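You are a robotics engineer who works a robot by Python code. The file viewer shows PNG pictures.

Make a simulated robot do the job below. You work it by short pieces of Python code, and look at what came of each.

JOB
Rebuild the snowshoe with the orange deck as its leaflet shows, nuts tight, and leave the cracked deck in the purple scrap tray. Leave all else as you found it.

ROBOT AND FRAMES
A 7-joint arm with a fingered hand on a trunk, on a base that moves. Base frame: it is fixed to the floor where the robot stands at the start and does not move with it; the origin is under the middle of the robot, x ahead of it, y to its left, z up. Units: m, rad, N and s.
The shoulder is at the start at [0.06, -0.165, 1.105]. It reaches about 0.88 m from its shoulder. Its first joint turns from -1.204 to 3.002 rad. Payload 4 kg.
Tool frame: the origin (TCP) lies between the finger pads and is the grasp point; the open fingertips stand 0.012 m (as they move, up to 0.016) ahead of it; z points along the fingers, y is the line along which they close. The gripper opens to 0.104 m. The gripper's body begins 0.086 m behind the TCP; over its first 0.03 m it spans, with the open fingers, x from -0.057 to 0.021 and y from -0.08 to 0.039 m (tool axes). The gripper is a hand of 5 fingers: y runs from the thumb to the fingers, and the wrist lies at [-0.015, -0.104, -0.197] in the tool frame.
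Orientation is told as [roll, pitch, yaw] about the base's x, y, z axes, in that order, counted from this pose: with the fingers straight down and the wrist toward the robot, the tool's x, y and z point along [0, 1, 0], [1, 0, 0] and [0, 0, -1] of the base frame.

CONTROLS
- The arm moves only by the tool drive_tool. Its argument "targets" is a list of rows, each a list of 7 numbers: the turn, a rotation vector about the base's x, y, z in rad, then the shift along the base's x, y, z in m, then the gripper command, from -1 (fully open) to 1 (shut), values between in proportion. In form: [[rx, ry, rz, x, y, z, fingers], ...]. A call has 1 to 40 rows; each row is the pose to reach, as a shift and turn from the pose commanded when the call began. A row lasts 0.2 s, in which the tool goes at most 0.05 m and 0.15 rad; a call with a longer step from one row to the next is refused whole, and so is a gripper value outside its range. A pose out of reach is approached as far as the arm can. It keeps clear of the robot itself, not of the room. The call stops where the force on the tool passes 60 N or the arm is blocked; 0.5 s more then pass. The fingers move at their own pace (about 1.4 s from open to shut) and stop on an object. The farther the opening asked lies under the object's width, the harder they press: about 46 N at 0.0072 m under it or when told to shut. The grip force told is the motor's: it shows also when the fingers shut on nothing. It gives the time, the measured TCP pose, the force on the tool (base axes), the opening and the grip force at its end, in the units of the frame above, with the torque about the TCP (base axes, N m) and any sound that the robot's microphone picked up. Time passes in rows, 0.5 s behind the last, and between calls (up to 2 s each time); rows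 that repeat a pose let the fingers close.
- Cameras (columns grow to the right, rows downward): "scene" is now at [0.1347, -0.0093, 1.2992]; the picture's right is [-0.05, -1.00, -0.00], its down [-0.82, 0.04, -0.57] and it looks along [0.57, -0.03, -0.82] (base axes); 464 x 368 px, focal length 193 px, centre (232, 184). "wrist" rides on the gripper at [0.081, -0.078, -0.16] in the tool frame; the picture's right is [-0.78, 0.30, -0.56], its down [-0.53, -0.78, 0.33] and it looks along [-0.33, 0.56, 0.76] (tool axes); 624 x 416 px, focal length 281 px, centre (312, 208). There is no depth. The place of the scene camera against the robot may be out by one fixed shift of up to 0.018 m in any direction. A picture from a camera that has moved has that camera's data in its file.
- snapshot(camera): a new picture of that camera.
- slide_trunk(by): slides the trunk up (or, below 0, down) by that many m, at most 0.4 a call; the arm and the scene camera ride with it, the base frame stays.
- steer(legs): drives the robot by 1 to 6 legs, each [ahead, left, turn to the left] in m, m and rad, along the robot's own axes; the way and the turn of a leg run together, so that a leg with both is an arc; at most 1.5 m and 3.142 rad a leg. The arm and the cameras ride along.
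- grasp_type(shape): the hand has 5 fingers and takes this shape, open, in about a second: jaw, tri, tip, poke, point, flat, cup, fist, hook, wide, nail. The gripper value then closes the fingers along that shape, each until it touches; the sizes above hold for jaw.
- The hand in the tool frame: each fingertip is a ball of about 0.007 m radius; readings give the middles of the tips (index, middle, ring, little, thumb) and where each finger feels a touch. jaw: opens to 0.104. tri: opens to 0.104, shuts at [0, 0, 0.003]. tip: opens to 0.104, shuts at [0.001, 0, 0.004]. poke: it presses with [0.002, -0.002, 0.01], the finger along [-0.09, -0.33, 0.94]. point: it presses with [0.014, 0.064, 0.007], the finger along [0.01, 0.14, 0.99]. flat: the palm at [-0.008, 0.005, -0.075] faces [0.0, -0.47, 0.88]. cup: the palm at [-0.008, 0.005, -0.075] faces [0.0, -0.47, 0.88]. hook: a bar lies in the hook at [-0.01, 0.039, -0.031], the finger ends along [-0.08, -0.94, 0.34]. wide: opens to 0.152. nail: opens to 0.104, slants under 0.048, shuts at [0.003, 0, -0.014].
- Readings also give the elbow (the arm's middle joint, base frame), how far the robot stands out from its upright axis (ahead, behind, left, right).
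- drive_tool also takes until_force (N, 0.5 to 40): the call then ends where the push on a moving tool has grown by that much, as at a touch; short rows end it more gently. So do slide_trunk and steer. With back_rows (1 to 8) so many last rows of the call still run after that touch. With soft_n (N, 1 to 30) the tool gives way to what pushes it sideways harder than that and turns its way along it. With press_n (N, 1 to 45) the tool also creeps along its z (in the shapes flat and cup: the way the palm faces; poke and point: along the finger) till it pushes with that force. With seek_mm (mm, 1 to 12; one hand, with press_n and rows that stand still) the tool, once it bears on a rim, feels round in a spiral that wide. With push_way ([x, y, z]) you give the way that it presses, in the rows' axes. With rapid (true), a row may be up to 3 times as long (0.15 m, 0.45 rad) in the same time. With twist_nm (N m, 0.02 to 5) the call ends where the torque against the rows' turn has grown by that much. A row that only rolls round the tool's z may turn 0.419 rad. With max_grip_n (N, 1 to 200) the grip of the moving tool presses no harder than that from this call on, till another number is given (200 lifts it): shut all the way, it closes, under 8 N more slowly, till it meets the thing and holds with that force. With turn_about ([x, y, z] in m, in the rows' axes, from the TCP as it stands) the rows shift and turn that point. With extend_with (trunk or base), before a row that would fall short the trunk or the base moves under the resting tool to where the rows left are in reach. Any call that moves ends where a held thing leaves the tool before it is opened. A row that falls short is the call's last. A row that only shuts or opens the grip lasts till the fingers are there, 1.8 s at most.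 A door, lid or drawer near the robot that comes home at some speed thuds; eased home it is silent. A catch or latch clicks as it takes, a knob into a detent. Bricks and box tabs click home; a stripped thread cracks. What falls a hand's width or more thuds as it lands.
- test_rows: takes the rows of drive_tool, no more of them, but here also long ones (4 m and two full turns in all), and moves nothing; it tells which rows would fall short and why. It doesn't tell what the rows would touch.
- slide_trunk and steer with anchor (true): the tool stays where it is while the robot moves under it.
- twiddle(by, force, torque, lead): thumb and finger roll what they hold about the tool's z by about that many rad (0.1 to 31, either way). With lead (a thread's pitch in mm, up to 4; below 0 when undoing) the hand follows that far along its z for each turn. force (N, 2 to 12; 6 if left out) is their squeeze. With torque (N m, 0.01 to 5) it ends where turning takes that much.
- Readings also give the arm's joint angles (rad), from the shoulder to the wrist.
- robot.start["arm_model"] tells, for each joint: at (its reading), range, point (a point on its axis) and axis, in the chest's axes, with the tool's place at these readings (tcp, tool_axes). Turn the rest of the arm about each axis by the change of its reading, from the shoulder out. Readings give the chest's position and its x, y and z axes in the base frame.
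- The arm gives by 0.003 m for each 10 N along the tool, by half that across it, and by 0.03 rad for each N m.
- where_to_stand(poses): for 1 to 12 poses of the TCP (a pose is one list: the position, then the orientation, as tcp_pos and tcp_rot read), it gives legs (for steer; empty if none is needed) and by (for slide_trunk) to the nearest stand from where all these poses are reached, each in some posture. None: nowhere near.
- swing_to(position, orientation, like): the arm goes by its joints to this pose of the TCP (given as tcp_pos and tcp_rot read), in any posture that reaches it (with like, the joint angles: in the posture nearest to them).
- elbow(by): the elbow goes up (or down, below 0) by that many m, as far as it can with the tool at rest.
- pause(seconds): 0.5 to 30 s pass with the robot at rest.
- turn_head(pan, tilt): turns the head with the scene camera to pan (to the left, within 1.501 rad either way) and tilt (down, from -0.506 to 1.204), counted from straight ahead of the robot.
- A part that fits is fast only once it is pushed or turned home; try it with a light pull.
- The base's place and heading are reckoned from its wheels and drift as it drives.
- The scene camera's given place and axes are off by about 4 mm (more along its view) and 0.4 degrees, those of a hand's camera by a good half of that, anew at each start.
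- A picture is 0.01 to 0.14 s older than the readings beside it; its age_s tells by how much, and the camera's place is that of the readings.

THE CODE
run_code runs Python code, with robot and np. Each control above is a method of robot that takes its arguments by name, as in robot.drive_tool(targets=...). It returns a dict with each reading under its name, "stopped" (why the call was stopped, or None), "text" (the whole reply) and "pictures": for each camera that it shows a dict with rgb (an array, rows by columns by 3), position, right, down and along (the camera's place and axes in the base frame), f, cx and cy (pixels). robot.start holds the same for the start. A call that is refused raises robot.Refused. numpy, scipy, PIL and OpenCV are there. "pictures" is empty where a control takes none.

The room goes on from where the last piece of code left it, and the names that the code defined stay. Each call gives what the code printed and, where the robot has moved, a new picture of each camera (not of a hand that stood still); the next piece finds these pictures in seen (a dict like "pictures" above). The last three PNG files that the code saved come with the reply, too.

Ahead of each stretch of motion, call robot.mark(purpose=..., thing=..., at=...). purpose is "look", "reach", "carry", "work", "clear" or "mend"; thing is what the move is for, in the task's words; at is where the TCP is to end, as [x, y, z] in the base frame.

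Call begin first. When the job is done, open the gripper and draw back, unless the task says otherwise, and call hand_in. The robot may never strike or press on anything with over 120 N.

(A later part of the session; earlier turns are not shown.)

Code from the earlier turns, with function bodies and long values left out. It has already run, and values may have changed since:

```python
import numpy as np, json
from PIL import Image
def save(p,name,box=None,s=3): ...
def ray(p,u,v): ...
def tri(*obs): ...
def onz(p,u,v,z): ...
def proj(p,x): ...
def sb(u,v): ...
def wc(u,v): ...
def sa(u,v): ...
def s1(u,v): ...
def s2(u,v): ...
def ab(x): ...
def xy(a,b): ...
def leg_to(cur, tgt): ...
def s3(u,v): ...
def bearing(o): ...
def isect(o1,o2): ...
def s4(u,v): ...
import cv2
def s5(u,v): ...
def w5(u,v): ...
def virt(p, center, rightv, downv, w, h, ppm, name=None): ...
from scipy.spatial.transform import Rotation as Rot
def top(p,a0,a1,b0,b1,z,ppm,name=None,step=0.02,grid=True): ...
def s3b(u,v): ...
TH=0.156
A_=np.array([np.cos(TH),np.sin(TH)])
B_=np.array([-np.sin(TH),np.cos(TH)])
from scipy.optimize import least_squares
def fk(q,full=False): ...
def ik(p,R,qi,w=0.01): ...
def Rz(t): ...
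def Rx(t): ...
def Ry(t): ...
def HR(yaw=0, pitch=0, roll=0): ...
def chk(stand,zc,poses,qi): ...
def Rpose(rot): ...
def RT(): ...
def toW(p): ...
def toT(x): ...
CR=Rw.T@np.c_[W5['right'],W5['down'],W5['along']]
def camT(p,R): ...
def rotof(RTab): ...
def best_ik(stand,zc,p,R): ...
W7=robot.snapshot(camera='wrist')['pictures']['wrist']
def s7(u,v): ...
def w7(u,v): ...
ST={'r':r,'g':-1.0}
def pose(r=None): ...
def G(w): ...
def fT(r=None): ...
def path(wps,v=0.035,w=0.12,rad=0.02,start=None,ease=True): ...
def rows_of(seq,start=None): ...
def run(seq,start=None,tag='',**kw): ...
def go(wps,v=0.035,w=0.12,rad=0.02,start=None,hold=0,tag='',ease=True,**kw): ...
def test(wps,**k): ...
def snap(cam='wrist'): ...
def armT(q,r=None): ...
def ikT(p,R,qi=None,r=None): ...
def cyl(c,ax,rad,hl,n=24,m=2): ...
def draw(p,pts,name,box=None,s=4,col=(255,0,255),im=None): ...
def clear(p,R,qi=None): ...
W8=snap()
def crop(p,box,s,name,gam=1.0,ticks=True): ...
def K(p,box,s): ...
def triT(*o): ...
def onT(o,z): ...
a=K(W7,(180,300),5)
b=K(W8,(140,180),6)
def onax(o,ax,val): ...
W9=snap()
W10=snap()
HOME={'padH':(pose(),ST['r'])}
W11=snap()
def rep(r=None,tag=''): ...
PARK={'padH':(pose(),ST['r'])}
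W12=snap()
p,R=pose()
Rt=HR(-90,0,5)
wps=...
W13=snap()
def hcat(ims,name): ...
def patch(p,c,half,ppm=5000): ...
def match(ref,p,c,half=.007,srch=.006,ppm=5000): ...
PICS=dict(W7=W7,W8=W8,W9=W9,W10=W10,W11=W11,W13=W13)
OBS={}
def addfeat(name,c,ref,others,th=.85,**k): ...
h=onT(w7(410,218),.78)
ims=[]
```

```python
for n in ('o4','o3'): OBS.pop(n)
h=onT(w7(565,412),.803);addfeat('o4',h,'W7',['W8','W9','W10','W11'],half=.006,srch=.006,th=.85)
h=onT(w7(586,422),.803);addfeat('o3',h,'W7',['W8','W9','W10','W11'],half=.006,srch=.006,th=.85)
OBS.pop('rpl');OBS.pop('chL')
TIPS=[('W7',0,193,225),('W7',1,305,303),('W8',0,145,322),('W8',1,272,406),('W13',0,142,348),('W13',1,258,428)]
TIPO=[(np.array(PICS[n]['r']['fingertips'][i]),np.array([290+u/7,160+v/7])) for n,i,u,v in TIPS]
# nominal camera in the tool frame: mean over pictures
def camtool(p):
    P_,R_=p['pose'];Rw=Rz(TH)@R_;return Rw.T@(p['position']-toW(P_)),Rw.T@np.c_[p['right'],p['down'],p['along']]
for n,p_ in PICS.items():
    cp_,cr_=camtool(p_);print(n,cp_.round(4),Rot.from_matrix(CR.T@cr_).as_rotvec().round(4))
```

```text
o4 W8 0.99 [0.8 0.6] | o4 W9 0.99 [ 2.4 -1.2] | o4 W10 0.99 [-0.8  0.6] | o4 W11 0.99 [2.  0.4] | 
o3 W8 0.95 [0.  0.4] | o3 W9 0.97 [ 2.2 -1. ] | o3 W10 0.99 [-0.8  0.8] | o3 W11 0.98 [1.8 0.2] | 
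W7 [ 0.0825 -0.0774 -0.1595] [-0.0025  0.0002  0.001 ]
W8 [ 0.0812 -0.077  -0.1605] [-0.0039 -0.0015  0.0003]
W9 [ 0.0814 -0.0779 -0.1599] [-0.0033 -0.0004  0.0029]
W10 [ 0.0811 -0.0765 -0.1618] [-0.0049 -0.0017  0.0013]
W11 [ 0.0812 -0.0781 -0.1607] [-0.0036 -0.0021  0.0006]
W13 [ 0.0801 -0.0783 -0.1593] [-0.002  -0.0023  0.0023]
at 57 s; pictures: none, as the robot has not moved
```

```python
cts=[camtool(p_) for p_ in PICS.values()]+[camtool(W12)]
CP=np.mean([c[0] for c in cts],0);CR=Rot.from_matrix([c[1] for c in cts]).mean().as_matrix();print(CP,CR.T)
def corr(p,x):
    M=np.c_[p['right'],p['down'],p['along']];u,s,vt=np.linalg.svd(M);M=u@vt
    M2=M@Rot.from_rotvec(x[3:6]).as_matrix()
    d=dict(p);d.update(position=np.array(p['position'])+M@CR.T@x[:3],right=M2[:,0],down=M2[:,1],along=M2[:,2],f=p['f']*(1+x[6]));return d
def fromtcp(p):
    P_,R_=p['pose'];M=Rz(TH)@R_@CR;d=dict(p);d.update(position=toW(P_+R_@CP),right=M[:,0],down=M[:,1],along=M[:,2]);return d
def BA(PICS,OBS,zfix={},verbose=True,tipw=1.0,posesig=None):
    names=[n for n in OBS if len(OBS[n])>1];pn=list(PICS)
    X0=[tri(*[(PICS[k],*uv) for k,uv in OBS[n].items()])[0] for n in names]
    def f(x,full=False):
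        cams={k:corr(p,x[:7]) for k,p in PICS.items()};res=[];det={}
        if posesig:
            d=x[7+3*len(names):].reshape(-1,6)
            for k,dd in zip(pn,d):
                cams[k]=corr(cams[k],np.r_[dd,0]);res+=list(dd[:3]/posesig[0])+list(dd[3:]/posesig[1])
        for i,n in enumerate(names):
            X=x[7+3*i:10+3*i]
            for k,uv in OBS[n].items():
                e=proj(cams[k],X)-uv;res+=list(e/.35);det[n,k]=e.round(2)
            if n in zfix: res.append((X[2]-zfix[n][0])/zfix[n][1])
        ct=corr(dict(position=CP,right=CR[:,0],down=CR[:,1],along=CR[:,2],f=280.8,cx=312,cy=208),x[:7])
        for t,uv in TIPO: res+=list(tipw*(proj(ct,t)-uv)/1.2)
        res+=list(x[:3]/.002)+list(x[3:6]/.004)+[x[6]/.002]
        return det if full else np.array(res)
    x0=np.r_[np.zeros(7),np.ravel(X0),np.zeros(6*len(pn) if posesig else 0)]
    s=least_squares(f,x0,x_scale=1e-3,loss='soft_l1');det=f(s.x,True)
    pts={n:toT(s.x[7+3*i:10+3*i]).round(4) for i,n in enumerate(names)}
    if verbose:
        print('cal',s.x[:7].round(4),'rms',np.sqrt(np.mean(np.array(list(det.values()))**2)).round(3))
        for n in names: print(n,pts[n],{k[1]:v.tolist() for k,v in det.items() if k[0]==n})
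    return s.x[:7],pts
CAL,pts=BA(PICS,OBS)
CAL2,pts2=BA({k:fromtcp(p) for k,p in PICS.items()},OBS)
```

```text
[ 0.08117187 -0.07762333 -0.16034636] [[-0.77577964  0.29681094 -0.55683859]
 [-0.53509946 -0.7771334   0.33125859]
 [-0.33441669  0.5549477   0.76170764]]
cal [-0.0008 -0.0008 -0.0031  0.0006 -0.0061 -0.0026 -0.0005] rms 0.513
U1 [0.2844 0.2379 0.8131] {'W8': [-0.01, 0.19], 'W13': [0.02, 0.12]}
U2 [0.3232 0.242  0.8101] {'W8': [-0.24, -0.11], 'W7': [0.31, 0.07]}
D3 [0.3856 0.2305 0.8128] {'W8': [-0.34, 0.32], 'W9': [1.44, 0.19], 'W10': [-0.7, -0.15], 'W11': [0.15, -1.41], 'W13': [-0.03, -0.18]}
chA [0.3388 0.4057 0.813 ] {'W13': [0.01, -0.43], 'W8': [-0.38, -0.01], 'W11': [0.11, -0.61]}
chR [0.3662 0.3864 0.8134] {'W13': [-0.05, 0.21], 'W8': [-0.1, -0.27], 'W9': [0.84, 0.99], 'W10': [-1.19, 0.52], 'W11': [0.15, -0.56]}
hp [0.3355 0.1697 0.8429] {'W8': [-0.15, -0.07], 'W7': [0.2, 0.04]}
ypl [0.3841 0.2074 0.8188] {'W8': [0.03, 0.31], 'W9': [0.73, 0.2], 'W10': [-1.26, -0.03], 'W11': [-0.01, -1.61]}
tc [-0.0035  0.0024  0.7782] {'W7': [0.18, 0.03], 'W8': [-0.15, -0.06]}
o4 [0.1096 0.1521 0.8037] {'W7': [-0.04, 0.08], 'W8': [0.01, -0.35], 'W9': [0.91, 0.21], 'W10': [-0.74, 0.46], 'W11': [0.02, -0.69]}
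o3 [0.1097 0.1704 0.8036] {'W7': [-0.03, -0.02], 'W8': [-0.05, 0.04], 'W9': [0.7, 0.05], 'W10': [-0.8, 0.29], 'W11': [0.07, -0.54]}
cal [-0.0004 -0.001  -0.0025 -0.0005 -0.0033  0.0036 -0.0005] rms 0.375
U1 [0.2848 0.2383 0.8123] {'W8': [0.0, -0.16], 'W13': [-0.02, -0.1]}
U2 [0.3246 0.241  0.8113] {'W8': [-0.04, -0.02], 'W7': [0.04, 0.01]}
D3 [0.3863 0.23   0.8119] {'W8': [-0.39, 0.2], 'W9': [0.28, 0.71], 'W10': [0.28, -0.92], 'W11': [-0.44, -0.32], 'W13': [-0.05, -0.15]}
chA [0.3402 0.4065 0.8118] {'W13': [0.0, -0.1], 'W8': [-0.14, -0.16], 'W11': [0.07, 0.01]}
chR [0.3676 0.3868 0.8122] {'W13': [-0.05, 0.72], 'W8': [0.11, -0.49], 'W9': [0.08, 1.47], 'W10': [-0.14, 0.09], 'W11': [0.07, 0.1]}
hp [0.3365 0.1691 0.8436] {'W8': [0.06, 0.03], 'W7': [-0.08, -0.02]}
ypl [0.3849 0.2063 0.8193] {'W8': [0.12, 0.35], 'W9': [-0.03, 0.97], 'W10': [0.2, -0.72], 'W11': [-0.32, -0.28]}
tc [-0.0016  0.0046  0.7811] {'W7': [0.14, 0.02], 'W8': [-0.12, -0.05]}
o4 [0.1106 0.1534 0.8042] {'W7': [-0.12, -0.04], 'W8': [-0.08, -0.07], 'W9': [0.86, 0.88], 'W10': [0.06, -0.03], 'W11': [-0.35, -0.24]}
o3 [0.1109 0.1715 0.8043] {'W7': [-0.12, -0.14], 'W8': [-0.12, 0.26], 'W9': [0.69, 0.62], 'W10': [0.04, -0.25], 'W11': [-0.23, -0.18]}
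at 57 s; pictures: none, as the robot has not moved
```

```python
def fuse(p):
    q=fromtcp(p);M=Rot.from_matrix([np.c_[p['right'],p['down'],p['along']],np.c_[q['right'],q['down'],q['along']]]).mean().as_matrix()
    d=dict(p);d.update(position=(np.array(p['position'])+q['position'])/2,right=M[:,0],down=M[:,1],along=M[:,2]);return d
CAL,pts=BA({k:fuse(p) for k,p in PICS.items()},OBS,zfix={'ypl':(.8215,.001)},posesig=(.0004,.0008))
def cc(p): return corr(fuse(p),CAL)
def fpose(p):
    # fused TCP pose of a wrist picture, table frame
    q=fuse(p);Rw=np.c_[q['right'],q['down'],q['along']]@CR.T;return toT(q['position']-Rw@CP),Rz(TH).T@Rw
k=K(cc(W13),(140,130),4)
for n,(u,v,z) in dict(mid=(497,546,.844),c1=(442,392,.843),c2=(638,502,.843),c3=(328,610,.843),p1=(663,462,.8215),p2=(517,850,.8215),wf=(497,380,.8215),nut=(953,798,.835)).items(): print(n,onT(k(u,v),z))
print(onax(k(545,325),0,.385),onax(k(350,735),0,.293))
print(fpose(W10)[0],W10['pose'][0])
```

```text
cal [-0.0005 -0.0002 -0.0015 -0.0018 -0.0011  0.0011 -0.0003] rms 0.16
U1 [0.2849 0.2381 0.8129] {'W8': [-0.0, 0.06], 'W13': [0.01, 0.04]}
U2 [0.3238 0.242  0.8103] {'W8': [-0.05, -0.03], 'W7': [0.06, 0.02]}
D3 [0.3857 0.2301 0.8126] {'W8': [-0.28, 0.28], 'W9': [0.15, -0.07], 'W10': [0.13, -0.16], 'W11': [-0.13, -0.04], 'W13': [-0.03, -0.14]}
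chA [0.3397 0.4049 0.8132] {'W13': [0.01, -0.25], 'W8': [-0.23, -0.31], 'W11': [0.08, -0.04]}
chR [0.3668 0.3855 0.8136] {'W13': [-0.03, 0.43], 'W8': [0.15, -0.63], 'W9': [-0.04, 0.32], 'W10': [-0.2, 0.24], 'W11': [0.24, 0.07]}
hp [0.3357 0.17   0.8425] {'W8': [0.03, 0.02], 'W7': [-0.04, -0.01]}
ypl [0.3846 0.2052 0.8215] {'W8': [-0.01, 0.29], 'W9': [-0.11, 0.01], 'W10': [0.11, -0.05], 'W11': [0.01, -0.15]}
tc [-0.0024  0.0054  0.7791] {'W7': [0.07, 0.01], 'W8': [-0.06, -0.03]}
o4 [0.1103 0.1539 0.8037] {'W7': [-0.08, 0.05], 'W8': [0.12, -0.2], 'W9': [0.25, 0.1], 'W10': [-0.12, 0.11], 'W11': [-0.13, -0.08]}
o3 [0.1106 0.1722 0.8038] {'W7': [-0.05, -0.04], 'W8': [0.09, 0.18], 'W9': [0.1, -0.08], 'W10': [-0.13, -0.05], 'W11': [-0.02, 0.04]}
mid [0.3385 0.2982 0.844 ]
c1 [0.3633 0.3228 0.843 ]
c2 [0.3631 0.2722 0.843 ]
c3 [0.3127 0.323  0.843 ]
p1 [0.3864 0.2618 0.8215]
p2 [0.2911 0.2627 0.8215]
wf [0.3833 0.3093 0.8215]
nut [0.3388 0.1654 0.835 ]
[0.385  0.3107 0.8525] [0.293  0.3108 0.8524]
[0.33566349 0.1777761  0.83647992] [0.33611194 0.1778385  0.8358    ]
at 57 s; pictures: none, as the robot has not moved
```

```python
def grip(n,hold=2,g=1.0,**k):
    rows=[[0,0,0,0,0,0,g]]*(1+hold)
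    r=robot.drive_tool(targets=rows,max_grip_n=n,**k);ST['r']=r;ST['g']=g;rep(r,'grip');return r
def opento(w,hold=0):
    r=robot.drive_tool(targets=[[0,0,0,0,0,0,G(w)]]*(1+hold));ST['r']=r;ST['g']=G(w);rep(r,'open');return r
go([([.337,.291,.87],None,None),([.337,.291,.8375],Rt,None)],v=.02,rad=.01,hold=1)
grip(25,hold=3)
W14=snap();HOME['padT']=(pose(),ST['r'])
crop(W14,(180,140,420,380),4,'a.png',0.55);
```

```text
p [0.3388 0.2915 0.8354] ypr [-90.1  -0.3   5.2] F [-0.4 -0.6  1.2] M [-0.01  0.01 -0.01] w 0.0663 gf 0.0 q [0.66, -0.01, -0.42, 1.04, -0.4, -1.8, 1.88] {'touch': [None, [-0.0122, 0.0395, 0.0128], None, None, None]}
grip p [0.3393 0.2915 0.8357] ypr [-90.1  -0.3   5.2] F [ 1.3 -0.5  0.8] M [0.02 0.04 0.  ] w 0.0428 gf 24.6 q [0.66, -0.01, -0.42, 1.04, -0.4, -1.8, 1.88] {'mean force': [0.7, 0.08, 0.72], 'touch': [[0.009, 0.0259, 0.0035], [-0.0085, 0.026, 0.0039], None, None, [0.0, -0.0258, 0.003]]}
at 61 s; pictures: scene, wrist, a.png
```

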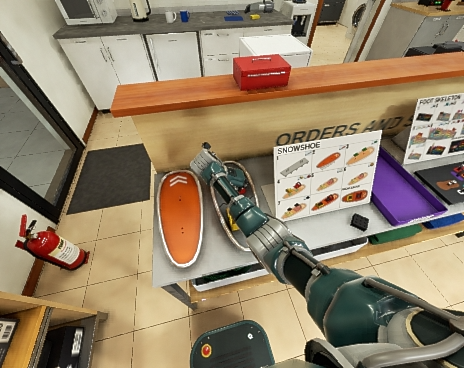

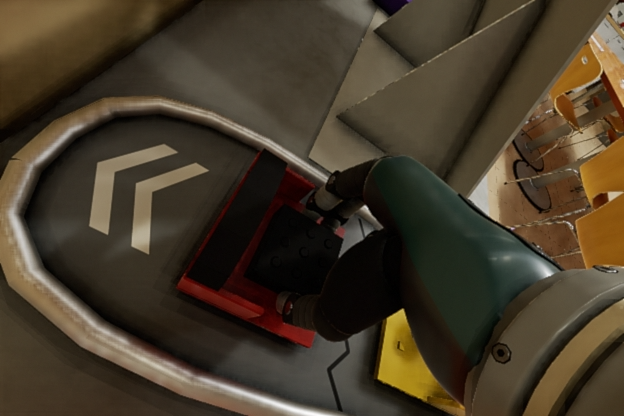

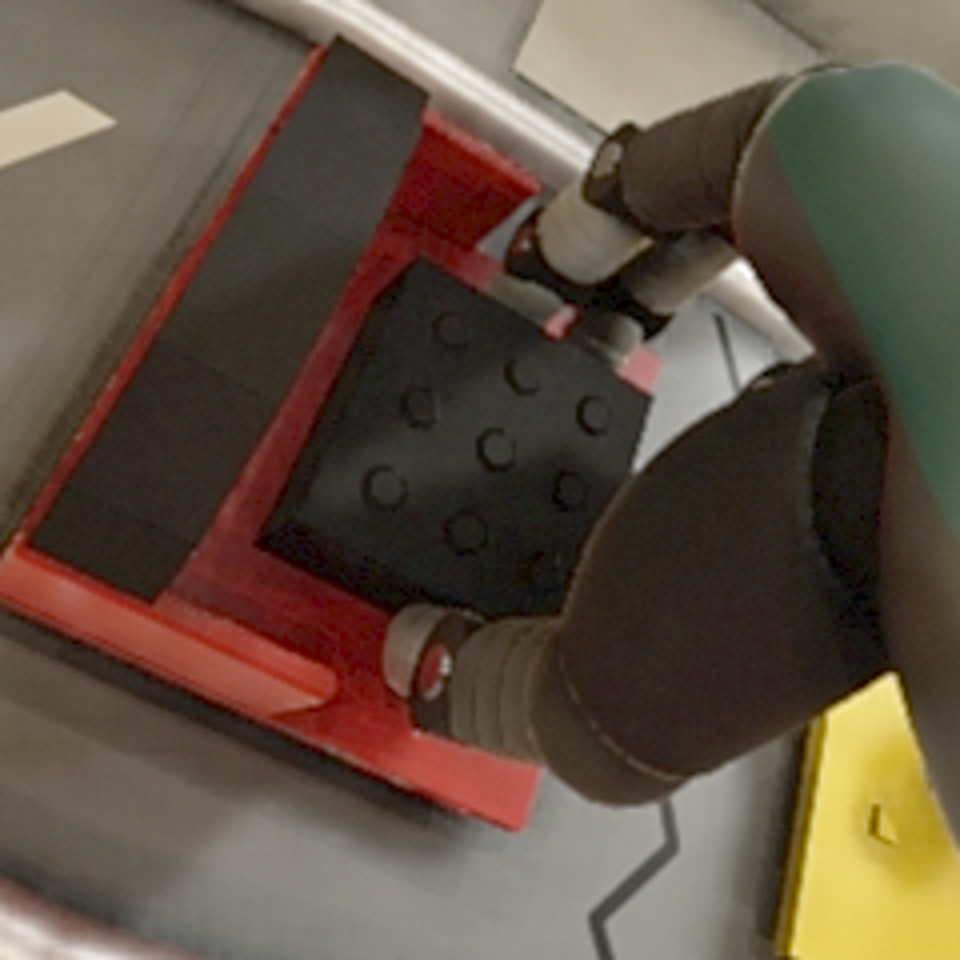

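```python
p,R=pose()
robot.mark(purpose="carry",thing="black pad of the toe",at=toW([.70,.05,.794]).tolist())
go([(p+[0,0,.012],None,None)],v=.003,until_force=22)
W15=snap()
p,R=pose()
Rpk=HR(-45,0,5)
wps=[(p+[0,-.005,.045],None,None),([.37,.17,.90],HR(-70,0,5),None),([.46,.05,.89],HR(-50,0,5),None),([.68,.05,.855],Rpk,None),([.70,.05,.808],Rpk,None)]
test(wps)
qi=None
for pp,RR,g in path(wps)[::2]:
    c_=clear(pp,RR,qi);qi=c_['q'];print(pp.round(3),c_)
```

```text
p [0.3385 0.2907 0.8475] ypr [-90.1  -0.3   5.2] F [-0.1  0.6 -0.2] M [0.04 0.   0.  ] w 0.0415 gf 24.9 q [0.66, -0.01, -0.42, 1.08, -0.4, -1.83, 1.86] {'touch': [[0.0089, 0.0264, 0.0042], [-0.0091, 0.0249, 0.0038], None, None, [0.0001, -0.0265, 0.0028]], 'heard': 'pop'}
every row is in reach
fingertips at the last pose, as now bent (base frame): [[1.094, -0.167, 0.805], [1.108, -0.177, 0.804], [1.105, -0.219, 0.871], [1.115, -0.227, 0.876], [1.065, -0.222, 0.805]]
[0.338 0.289 0.861] {'err': np.float64(0.0), 'leaf': np.float64(0.152), 'slab': np.float64(0.094), 'q': [0.66, 0.0, -0.41, 1.13, -0.39, -1.86, 1.84], 'm': np.float64(0.14)}
[0.348 0.253 0.895] {'err': np.float64(0.0), 'leaf': np.float64(0.14), 'slab': np.float64(0.082), 'q': [0.52, 0.01, -0.34, 1.44, -0.5, -1.95, 1.61], 'm': np.float64(0.06)}
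[0.365 0.189 0.899] {'err': np.float64(0.0), 'leaf': np.float64(0.139), 'slab': np.float64(0.138), 'q': [0.31, 0.1, -0.34, 1.8, -0.49, -1.95, 1.41], 'm': np.float64(0.06)}
[0.398 0.133 0.897] {'err': np.float64(0.0), 'leaf': np.float64(0.145), 'slab': np.float64(0.205), 'q': [0.11, 0.24, -0.3, 2.06, -0.38, -1.89, 1.29], 'm': np.float64(0.12)}
[0.438 0.08  0.892] {'err': np.float64(0.0), 'leaf': np.float64(0.164), 'slab': np.float64(0.273), 'q': [-0.12, 0.39, -0.17, 2.25, -0.23, -1.76, 1.21], 'm': np.float64(0.25)}
[0.488 0.05  0.885] {'err': np.float64(0.0), 'leaf': np.float64(0.167), 'slab': np.float64(0.315), 'q': [-0.32, 0.5, 0.02, 2.3, -0.05, -1.57, 1.14], 'm': np.float64(0.21)}
[0.554 0.05  0.875] {'err': np.float64(0.0), 'leaf': np.float64(0.145), 'slab': np.float64(0.32), 'q': [-0.41, 0.58, 0.2, 2.21, 0.12, -1.39, 1.06], 'm': np.float64(0.31)}
[0.619 0.05  0.865] {'err': np.float64(0.0), 'leaf': np.float64(0.141), 'slab': np.float64(0.326), 'q': [-0.47, 0.65, 0.34, 2.07, 0.27, -1.22, 0.96], 'm': np.float64(0.45)}
[0.679 0.05  0.848] {'err': np.float64(0.0), 'leaf': np.float64(0.135), 'slab': np.float64(0.334), 'q': [-0.5, 0.72, 0.42, 1.89, 0.41, -1.06, 0.84], 'm': np.float64(0.62)}
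[0.7   0.05  0.808] {'err': np.float64(0.0), 'leaf': np.float64(0.115), 'slab': np.float64(0.35), 'q': [-0.46, 0.7, 0.37, 1.74, 0.4, -0.93, 0.8], 'm': np.float64(0.69)}
at 63 s; pictures: scene, wrist
```

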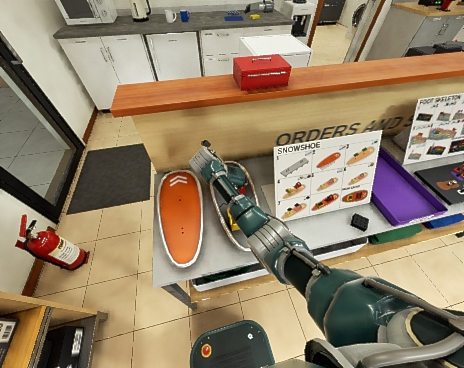

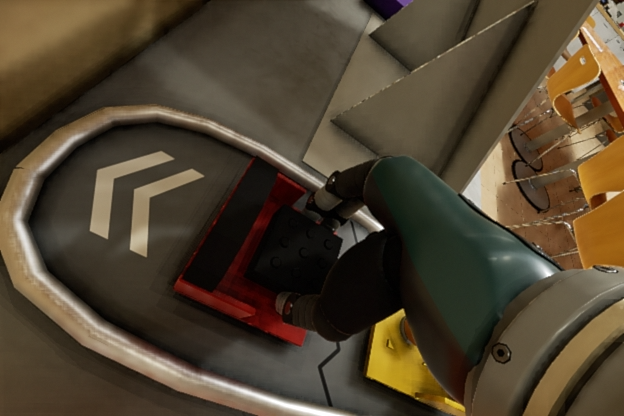

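```python
go(wps,v=.04)
go([([.70,.05,.785],Rpk,None)],v=.003,until_force=3,ease=False)
PARK['padT']=(pose(),ST['r'])
W16=snap()
robot.mark(purpose="clear",thing="black pad of the toe",at=toW([.70,.05,.84]).tolist())
opento(.066,1)
p,R=pose()
robot.mark(purpose="reach",thing="heel nut",at=toW([.337,.167,.835]).tolist())
wps=[(p+[0,0,.045],None,None),([.48,.05,.89],HR(10),None),([.337,.15,.915],HR(45),None)]
test(wps)
print(clear([.337,.167,.83],HR(45)),clear([.337,.298,.83],HR(0)),clear([.337,.298,.83],HR(-45)))
```

```text
p [0.6988 0.0508 0.807 ] ypr [-45.1   0.3   5. ] F [-0.9 -0.1 -0.3] M [-0.   -0.02  0.03] w 0.041 gf 25.2 q [-0.56, 0.92, 0.22, 1.76, 0.38, -0.86, 1.13] {'touch': [[0.0088, 0.0262, 0.0044], [-0.0091, 0.0247, 0.0034], None, None, [-0.0006, -0.0272, 0.0034]]}
 p [0.7009 0.0497 0.7937] ypr [-44.6  -0.    5. ] F [-0.5  0.1  0.5] M [ 0.01  0.01 -0.01] w 0.0409 gf 25.3 q [-0.54, 0.92, 0.18, 1.73, 0.37, -0.82, 1.13] {'stopped': "stopped in row 8: the force on the tool changed by as much as was asked; the commanded pose now lies on the row's line, as far along as the tool got", 'touch': [[0.0087, 0.0249, 0.0044], [-0.0088, 0.0252, 0.0036], None, None, [-0.0001, -0.0266, 0.0027]]}
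open p [0.7007 0.0497 0.7935] ypr [-44.6   0.1   5. ] F [ 0.1 -1.3  0.2] M [0.02 0.04 0.  ] w 0.0667 gf 0.1 q [-0.54, 0.92, 0.18, 1.73, 0.36, -0.82, 1.13] {'mean force': [-0.07, -0.12, 0.37]}
every row is in reach
fingertips at the last pose, as now bent (base frame): [[0.672, -0.138, 0.91], [0.683, -0.124, 0.91], [0.73, -0.139, 0.97], [0.737, -0.131, 0.977], [0.743, -0.179, 0.912]]
{'err': np.float64(0.0), 'leaf': np.float64(0.064), 'slab': np.float64(0.246), 'q': [0.24, 0.67, -0.49, 1.76, 0.89, -1.02, -0.33], 'm': np.float64(0.76)} {'err': np.float64(0.0), 'leaf': np.float64(0.067), 'slab': np.float64(0.165), 'q': [0.47, 0.35, -0.49, 1.43, 0.24, -1.11, 0.46], 'm': np.float64(0.75)} {'err': np.float64(0.0), 'leaf': np.float64(0.128), 'slab': np.float64(0.147), 'q': [0.51, 0.11, -0.43, 1.3, -0.29, -1.47, 1.16], 'm': np.float64(0.51)}
at 71 s; pictures: scene, wrist
```

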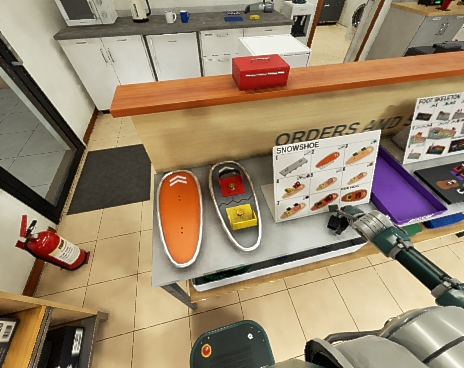

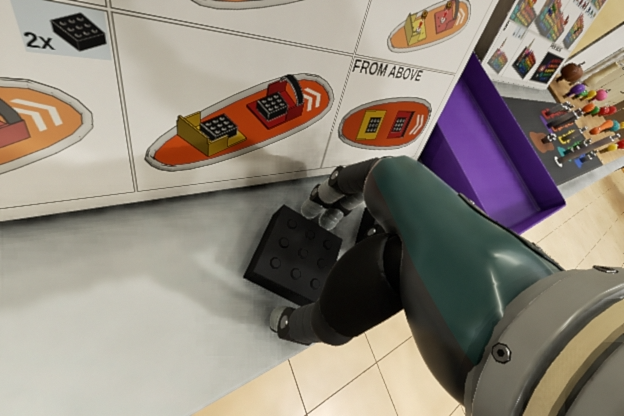

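```python
go(wps,v=.04)
r=robot.grasp_type(shape='tip');ST['r']=r;ST['g']=-1.0;rep();print(r['fingertips'])
W17=snap()
crop(W17,(170,180,330,340),7,'a.png',0.8);
```

```text
p [0.337  0.1501 0.9142] ypr [44.8 -0.3 -0.1] F [0.  0.8 0.6] M [-0.01  0.02  0.02] w 0.0667 gf 0.1 q [0.4, 0.9, -0.64, 1.99, 0.98, -1.06, -0.05] {}
 p [0.3353 0.1506 0.9151] ypr [44.6 -0.2 -0.1] F [-0.4 -0.  -0.4] M [0.   0.   0.01] w 0.0924 gf 0.0 q [0.4, 0.9, -0.64, 1.99, 0.98, -1.06, -0.04] {}
[[-0.0004, 0.0583, 0.0023], [-0.0089, -0.0026, -0.0454], [-0.0254, -0.0067, -0.0551], [-0.0359, -0.0082, -0.0622], [0.0006, -0.0586, 0.0018]]
at 77 s; pictures: scene, wrist, a.png
```

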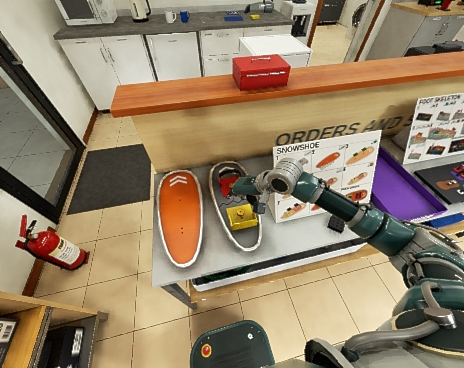

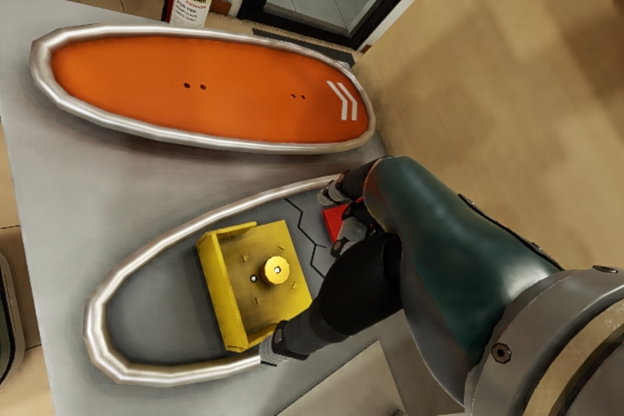

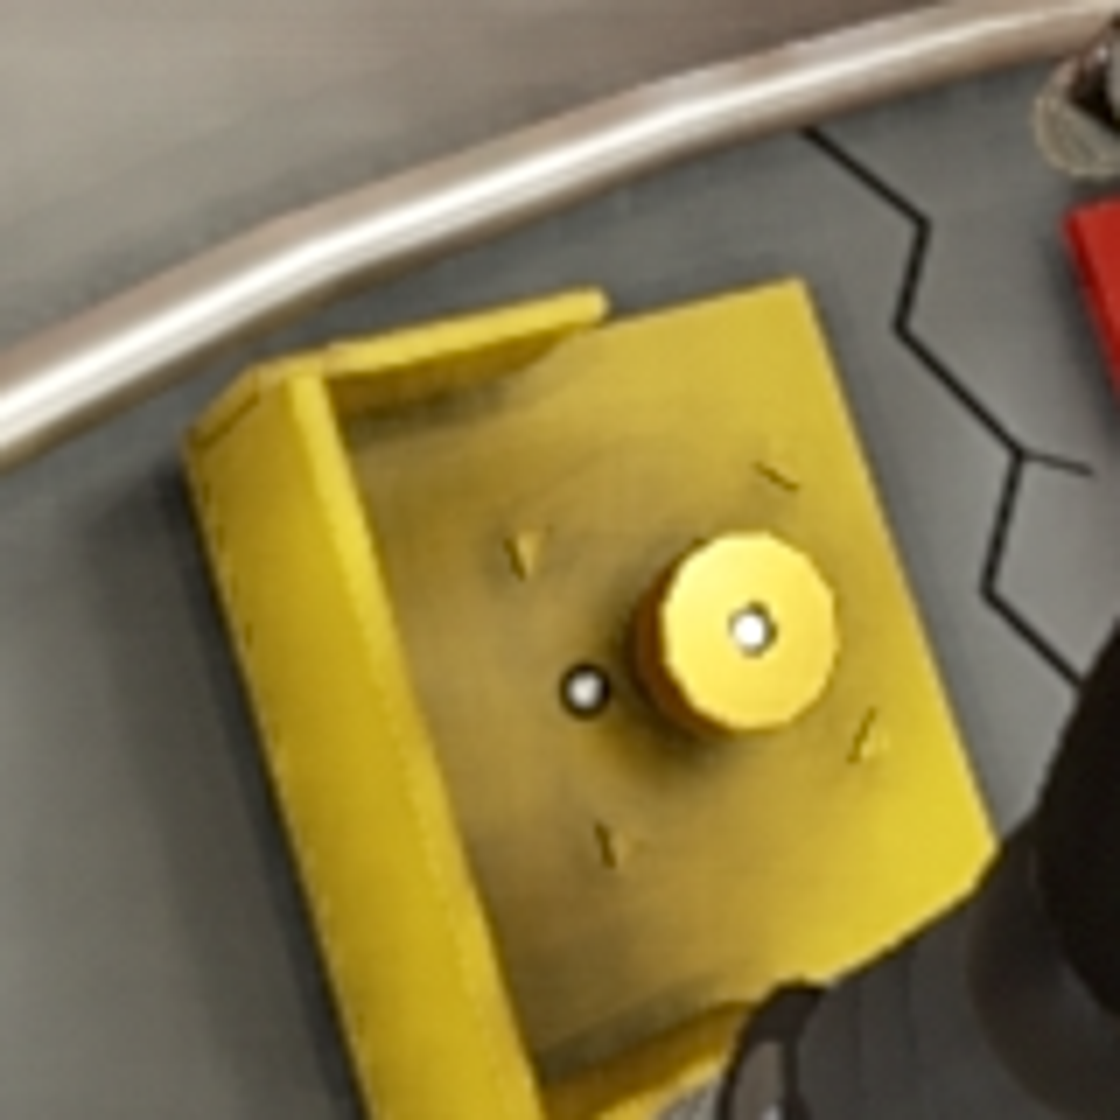

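```python
PICS.update(W14=W14,W15=W15,W17=W17)
CP_=dict(PICS)
def addfeat(name,c,ref,others,th=.85,**k):
    o={ref:proj(cc(PICS[ref]),toW(c))} if ref not in OBS.get(name,{}) else {}
    if not o: c=onT((cc(PICS[ref]),*OBS[name][ref]),c[2])
    for n in others:
        mx,uv,off=match(cc(PICS[ref]),cc(PICS[n]),c,**k);print(name,n,round(mx,2),(off*1000).round(1)[:2],end=' | ')
        if mx>th:o[n]=uv
    print();OBS.setdefault(name,{}).update(o)
addfeat('U1',pts['U1'],'W8',['W17','W14','W15'])
addfeat('U2',pts['U2'],'W8',['W17'],half=.005)
addfeat('D1',(.3,.23,.812),'W8',['W17'],half=.004)
addfeat('D3',pts['D3'],'W8',['W17','W14','W15'])
addfeat('chA',pts['chA'],'W13',['W14','W15'],half=.009)
addfeat('chR',pts['chR'],'W13',['W14','W15'],half=.009)
addfeat('o4',pts['o4'],'W7',['W17'],half=.006);addfeat('o3',pts['o3'],'W7',['W17'],half=.006)
def blob(p,uv,r=4,dark=False,ch=None):
    a=np.asarray(p['rgb']).astype(float);g=a.mean(2) if ch is None else a[...,ch];u,v=uv
    for it in range(3):
        U,V=np.meshgrid(np.arange(int(u)-r-1,int(u)+r+2),np.arange(int(v)-r-1,int(v)+r+2));m=np.hypot(U+.5-u,V+.5-v)<=r
        x=g[V,U];x=-x if dark else x;th=(x[m].max()+np.median(x[m]))/2 if not dark else x[m].max()*.35+np.percentile(x[m],20)*.65
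        w=np.clip(x-th,0,None)*m;u,v=((U+.5)*w).sum()/w.sum(),((V+.5)*w).sum()/w.sum()
    return np.array([u,v])
OBS['studH']={'W17':blob(W17,(170+750/7,180+630/7),3,ch=2),'W13':blob(W13,(140+953/4,130+798/4),3,ch=2)};print(OBS['studH'])
def refit(**k):
    global CAL,pts
    CAL,pts=BA({k:fuse(p) for k,p in PICS.items()},OBS,zfix={'ypl':(.8215,.001)},posesig=(.0004,.0008),**k)
refit()
k=K(cc(W17),(170,180),7)
z=pts['studH'][2]
for n,(u,v,z) in dict(nl=(662,632,z),nr=(838,630,z),nt=(750,532,z),nb=(752,730,z),pin=(585,690,.821),plf=(800,279,.8215),pg1=(520,555,.822),pg2=(780,470,.822),pg3=(868,738,.822),pg4=(610,845,.822)).items(): print(n,onT(k(u,v),z))
top(cc(W17),0.29,0.39,0.12,0.22,pts['studH'][2],9000,'a.png',step=0.01);
top(cc(W17),0.0,0.24,0.0,0.48,.804,2400,'b.png',step=0.02);
```

```text
U1 W17 0.99 [ 0.2 -0.6] | U1 W14 0.96 [ 1.4 -0.8] | U1 W15 0.97 [ 1.  -0.2] | 
U2 W17 0.98 [ 1.  -0.2] | 
D1 W17 0.99 [ 0.4 -0.4] | 
D3 W17 0.27 [2.  0.8] | D3 W14 0.2 [-6.  -5.4] | D3 W15 0.18 [6.  3.8] | 
chA W14 0.99 [ 0.6 -0.2] | chA W15 0.99 [0.  0.4] | 
chR W14 1.0 [ 0.6 -0.2] | chR W15 1.0 [-0.2  0.6] | 
o4 W17 0.99 [ 1.4 -0. ] | 
o3 W17 0.96 [ 1.4 -0.2] | 
{'W17': array([277.23458445, 270.0844504 ]), 'W13': array([378.06993007, 329.98251748])}
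cal [-0.0003 -0.0007 -0.0024 -0.002  -0.0024  0.0018 -0.0002] rms 0.151
U1 [0.285  0.238  0.8127] {'W8': [-0.04, -0.04], 'W13': [0.2, -0.13], 'W17': [0.2, 0.21], 'W14': [-0.03, 0.07], 'W15': [-0.13, 0.17]}
D1 [0.3004 0.2289 0.8115] {'W8': [-0.01, -0.01], 'W17': [0.02, -0.01]}
U2 [0.3246 0.2409 0.8117] {'W8': [0.01, -0.01], 'W7': [0.1, 0.04], 'W17': [-0.11, 0.02]}
D3 [0.3861 0.2301 0.8124] {'W8': [-0.22, 0.28], 'W9': [0.14, -0.1], 'W10': [0.1, -0.2], 'W11': [-0.12, -0.04], 'W13': [-0.02, -0.28]}
chA [0.3398 0.4057 0.8125] {'W13': [-0.06, -0.06], 'W8': [-0.23, -0.44], 'W11': [-0.02, -0.21], 'W14': [0.02, -0.12], 'W15': [0.06, -0.16]}
chR [0.3673 0.3863 0.8132] {'W13': [-0.07, 0.29], 'W8': [0.26, -0.53], 'W9': [-0.05, 0.37], 'W10': [-0.2, 0.29], 'W11': [0.29, 0.16], 'W14': [-0.18, 0.14], 'W15': [0.22, 0.04]}
hp [0.3364 0.1691 0.8437] {'W8': [0.02, 0.01], 'W7': [-0.03, -0.01]}
ypl [0.385  0.205  0.8215] {'W8': [0.02, 0.29], 'W9': [-0.11, 0.01], 'W10': [0.09, -0.07], 'W11': [0.01, -0.13]}
tc [-0.0015  0.0049  0.7801] {'W7': [0.09, 0.01], 'W8': [-0.08, -0.03]}
o4 [0.1114 0.1533 0.8046] {'W7': [-0.1, 0.13], 'W8': [0.08, -0.12], 'W9': [0.28, 0.11], 'W10': [-0.1, 0.11], 'W11': [-0.1, -0.07], 'W17': [-0.07, -0.08]}
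o3 [0.1117 0.1714 0.8046] {'W7': [-0.09, 0.02], 'W8': [0.03, 0.25], 'W9': [0.11, -0.08], 'W10': [-0.13, -0.06], 'W11': [-0.02, 0.04], 'W17': [0.02, -0.1]}
studH [0.337  0.1686 0.8388] {'W17': [-0.01, -0.01], 'W13': [0.0, -0.01]}
nl [0.3331 0.1563 0.8388]
nr [0.3411 0.1815 0.8388]
nt [0.3246 0.1734 0.8388]
nb [0.3491 0.1641 0.8388]
pin [0.3368 0.1516 0.821 ]
plf [0.2892 0.2059 0.8215]
pg1 [0.3168 0.1483 0.822 ]
pg2 [0.3166 0.191  0.822 ]
pg3 [0.3577 0.1904 0.822 ]
pg4 [0.357  0.1478 0.822 ]
at 77 s; pictures: a.png, b.png
```

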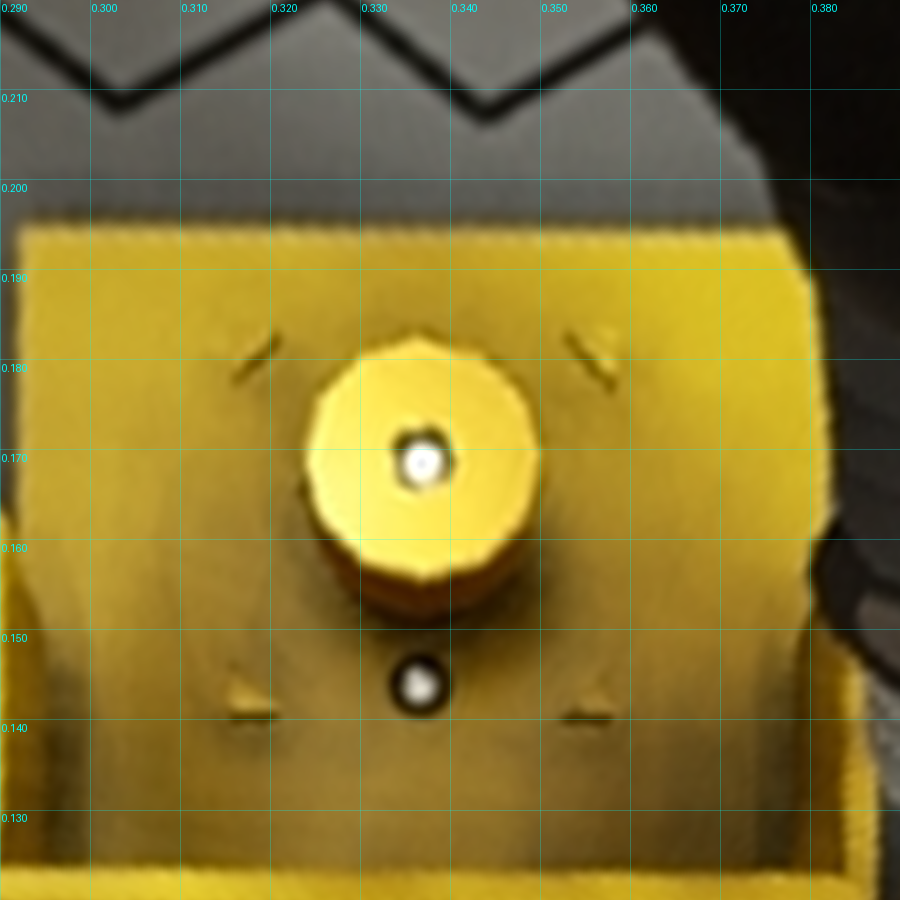

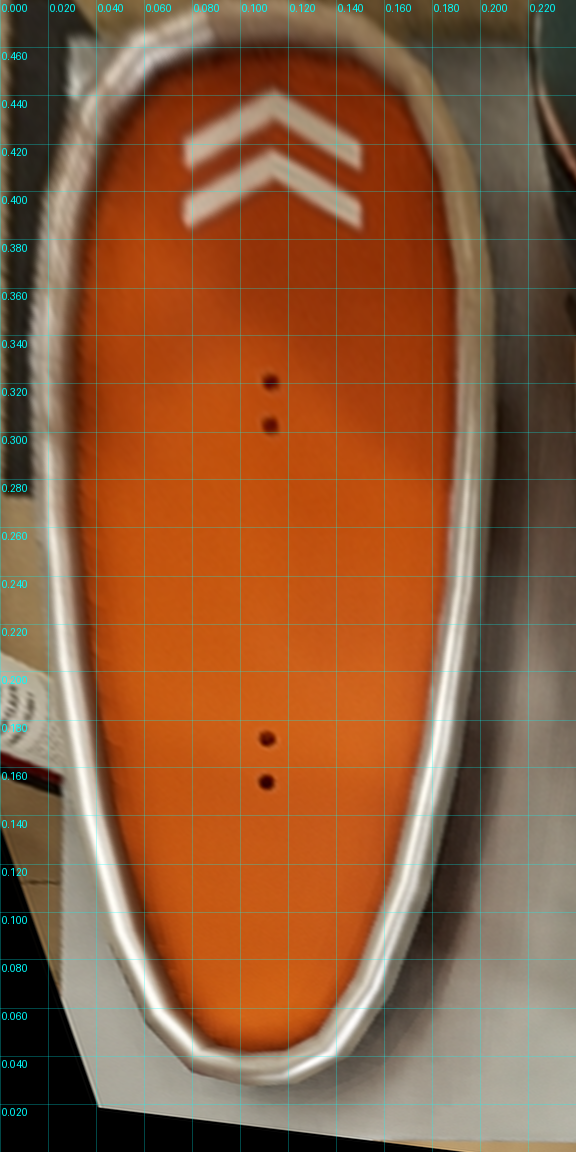

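```python
SH=np.array([.3370,.1690]);Rn=HR(45)
go([([*SH,.885],Rn,G(.042)),([*SH,.858],Rn,G(.040))],v=.02,rad=.01,hold=1)
W18=snap();p,R=fpose(W18);print(p,ST['r']['fingertips'])
k=cc(W18);top(k,0.30,0.375,0.13,0.205,.8385,9000,'a.png',step=0.005);
crop(W18,(220,170,380,330),6,'b.png',0.8);
```

```text
p [0.3383 0.1694 0.8588] ypr [45.1  0.3  0.1] F [-0.1  0.1 -0.3] M [-0.01  0.01  0.03] w 0.037 gf 0.1 q [0.38, 0.83, -0.68, 1.82, 0.97, -0.94, -0.17] {}
[0.33850317 0.16906461 0.85849761] [[0.0008, 0.022, 0.0032], [-0.009, -0.0043, -0.0485], [-0.0253, -0.0068, -0.0562], [-0.0359, -0.0082, -0.0622], [-0.0004, -0.0246, 0.003]]
at 80 s; pictures: scene, wrist, a.png, b.png
```

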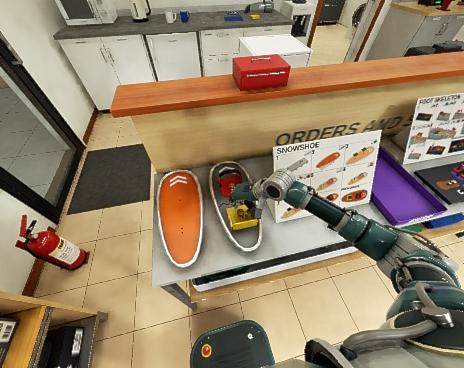

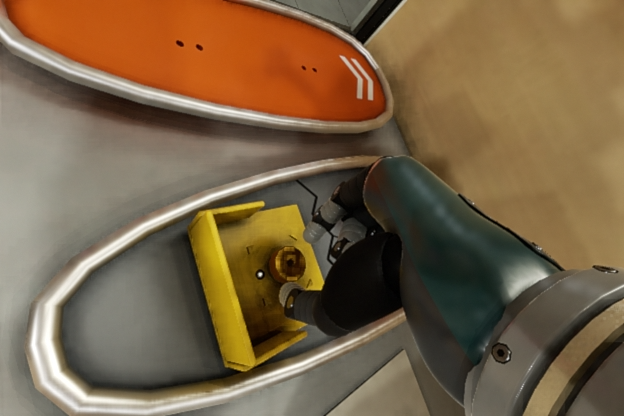

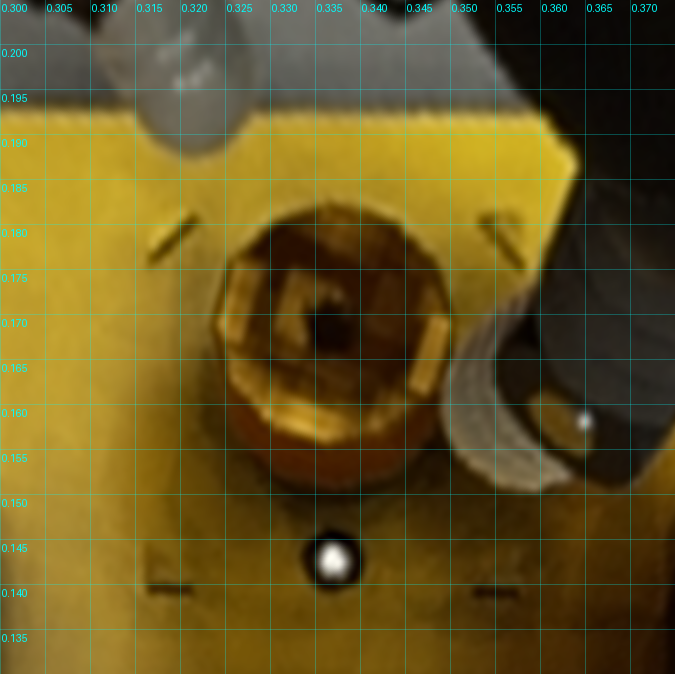

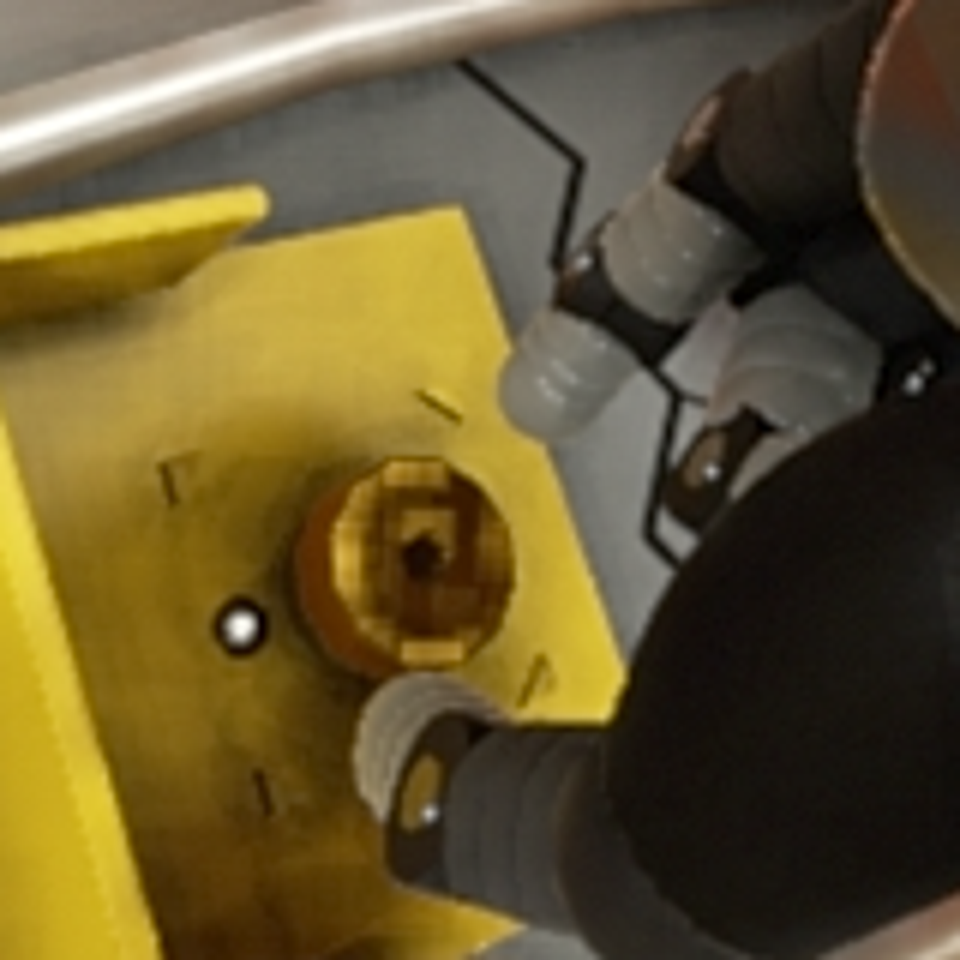

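```python
SH=np.array([.3369,.1692])
go([([*SH,.8385],Rn,G(.044))],v=.008,start=fpose(W18),hold=1)
robot.mark(purpose="work",thing="heel nut",at=toW([*SH,.845]).tolist())
W19=snap()
r=robot.twiddle(by=-6.28,force=8,lead=-1.5);ST['r']=r;rep();print(r['text'])
W20=snap()
hcat([crop(W19,(240,190,370,330),6,None,0.8),crop(W20,(240,190,370,330),6,None,0.8)],'a.png')
```

```text
p [0.336  0.1687 0.8374] ypr [45.2 -0.2 -0.1] F [0.3 0.6 1.6] M [-0.02  0.01  0.  ] w 0.0438 gf 0.0 q [0.36, 0.8, -0.7, 1.78, 0.94, -0.91, -0.19] {'touch': [[-0.0007, 0.0301, 0.0122], None, None, None, [-0.0005, -0.0323, 0.0121]]}
 p [0.3372 0.1688 0.84  ] ypr [45.  -0.4 -0.4] F [0.  0.3 0.1] M [0.03 0.02 0.  ] w 0.0309 gf 0.1 q [0.38, 0.81, -0.72, 1.79, 0.94, -0.92, -0.17] {'mean force': [0.16, -0.25, -0.26], 'fingers rolled': -6.283, 'strokes': 4}
time_s: 118.9
tcp_pos: [0.7079, -0.1356, 0.84]
tcp_rot: [-0.007, 0.007, 2.512]
ft_force: [0.0, 0.3, 0.1]
mean force: [0.16, -0.25, -0.26]
moment: [0.03, 0.02, 0.0]
width: 0.0309
grip_force: 0.1
shape: tip
fingertips: [[0.0004, 0.0233, 0.0046], [-0.0091, -0.0041, -0.0479], [-0.0248, -0.0061, -0.0547], [-0.0371, -0.008, -0.062], [0.0002, -0.0228, 0.0031]]
joint angles: [0.377, 0.81, -0.716, 1.789, 0.939, -0.916, -0.171]
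elbow: [1.0182, -0.4192, 1.0599]
trunk travel left (down, up): [-0.776, 0.134]
robot x, y, heading: [0.6472, -0.6468, 1.732]
stands out: [0.555, 0.24, 0.24, 0.487]
chest position: [0.6505, -0.6437, 1.281]
chest axes: [[-0.1645, 0.9864, -0.0019], [-0.9864, -0.1645, 0.0028], [0.0025, 0.0023, 1.0]]
head pan, tilt: [-0.248, 0.901]
fingers rolled: -6.283
strokes: 4
at 119 s; pictures: scene, wrist, a.png
```

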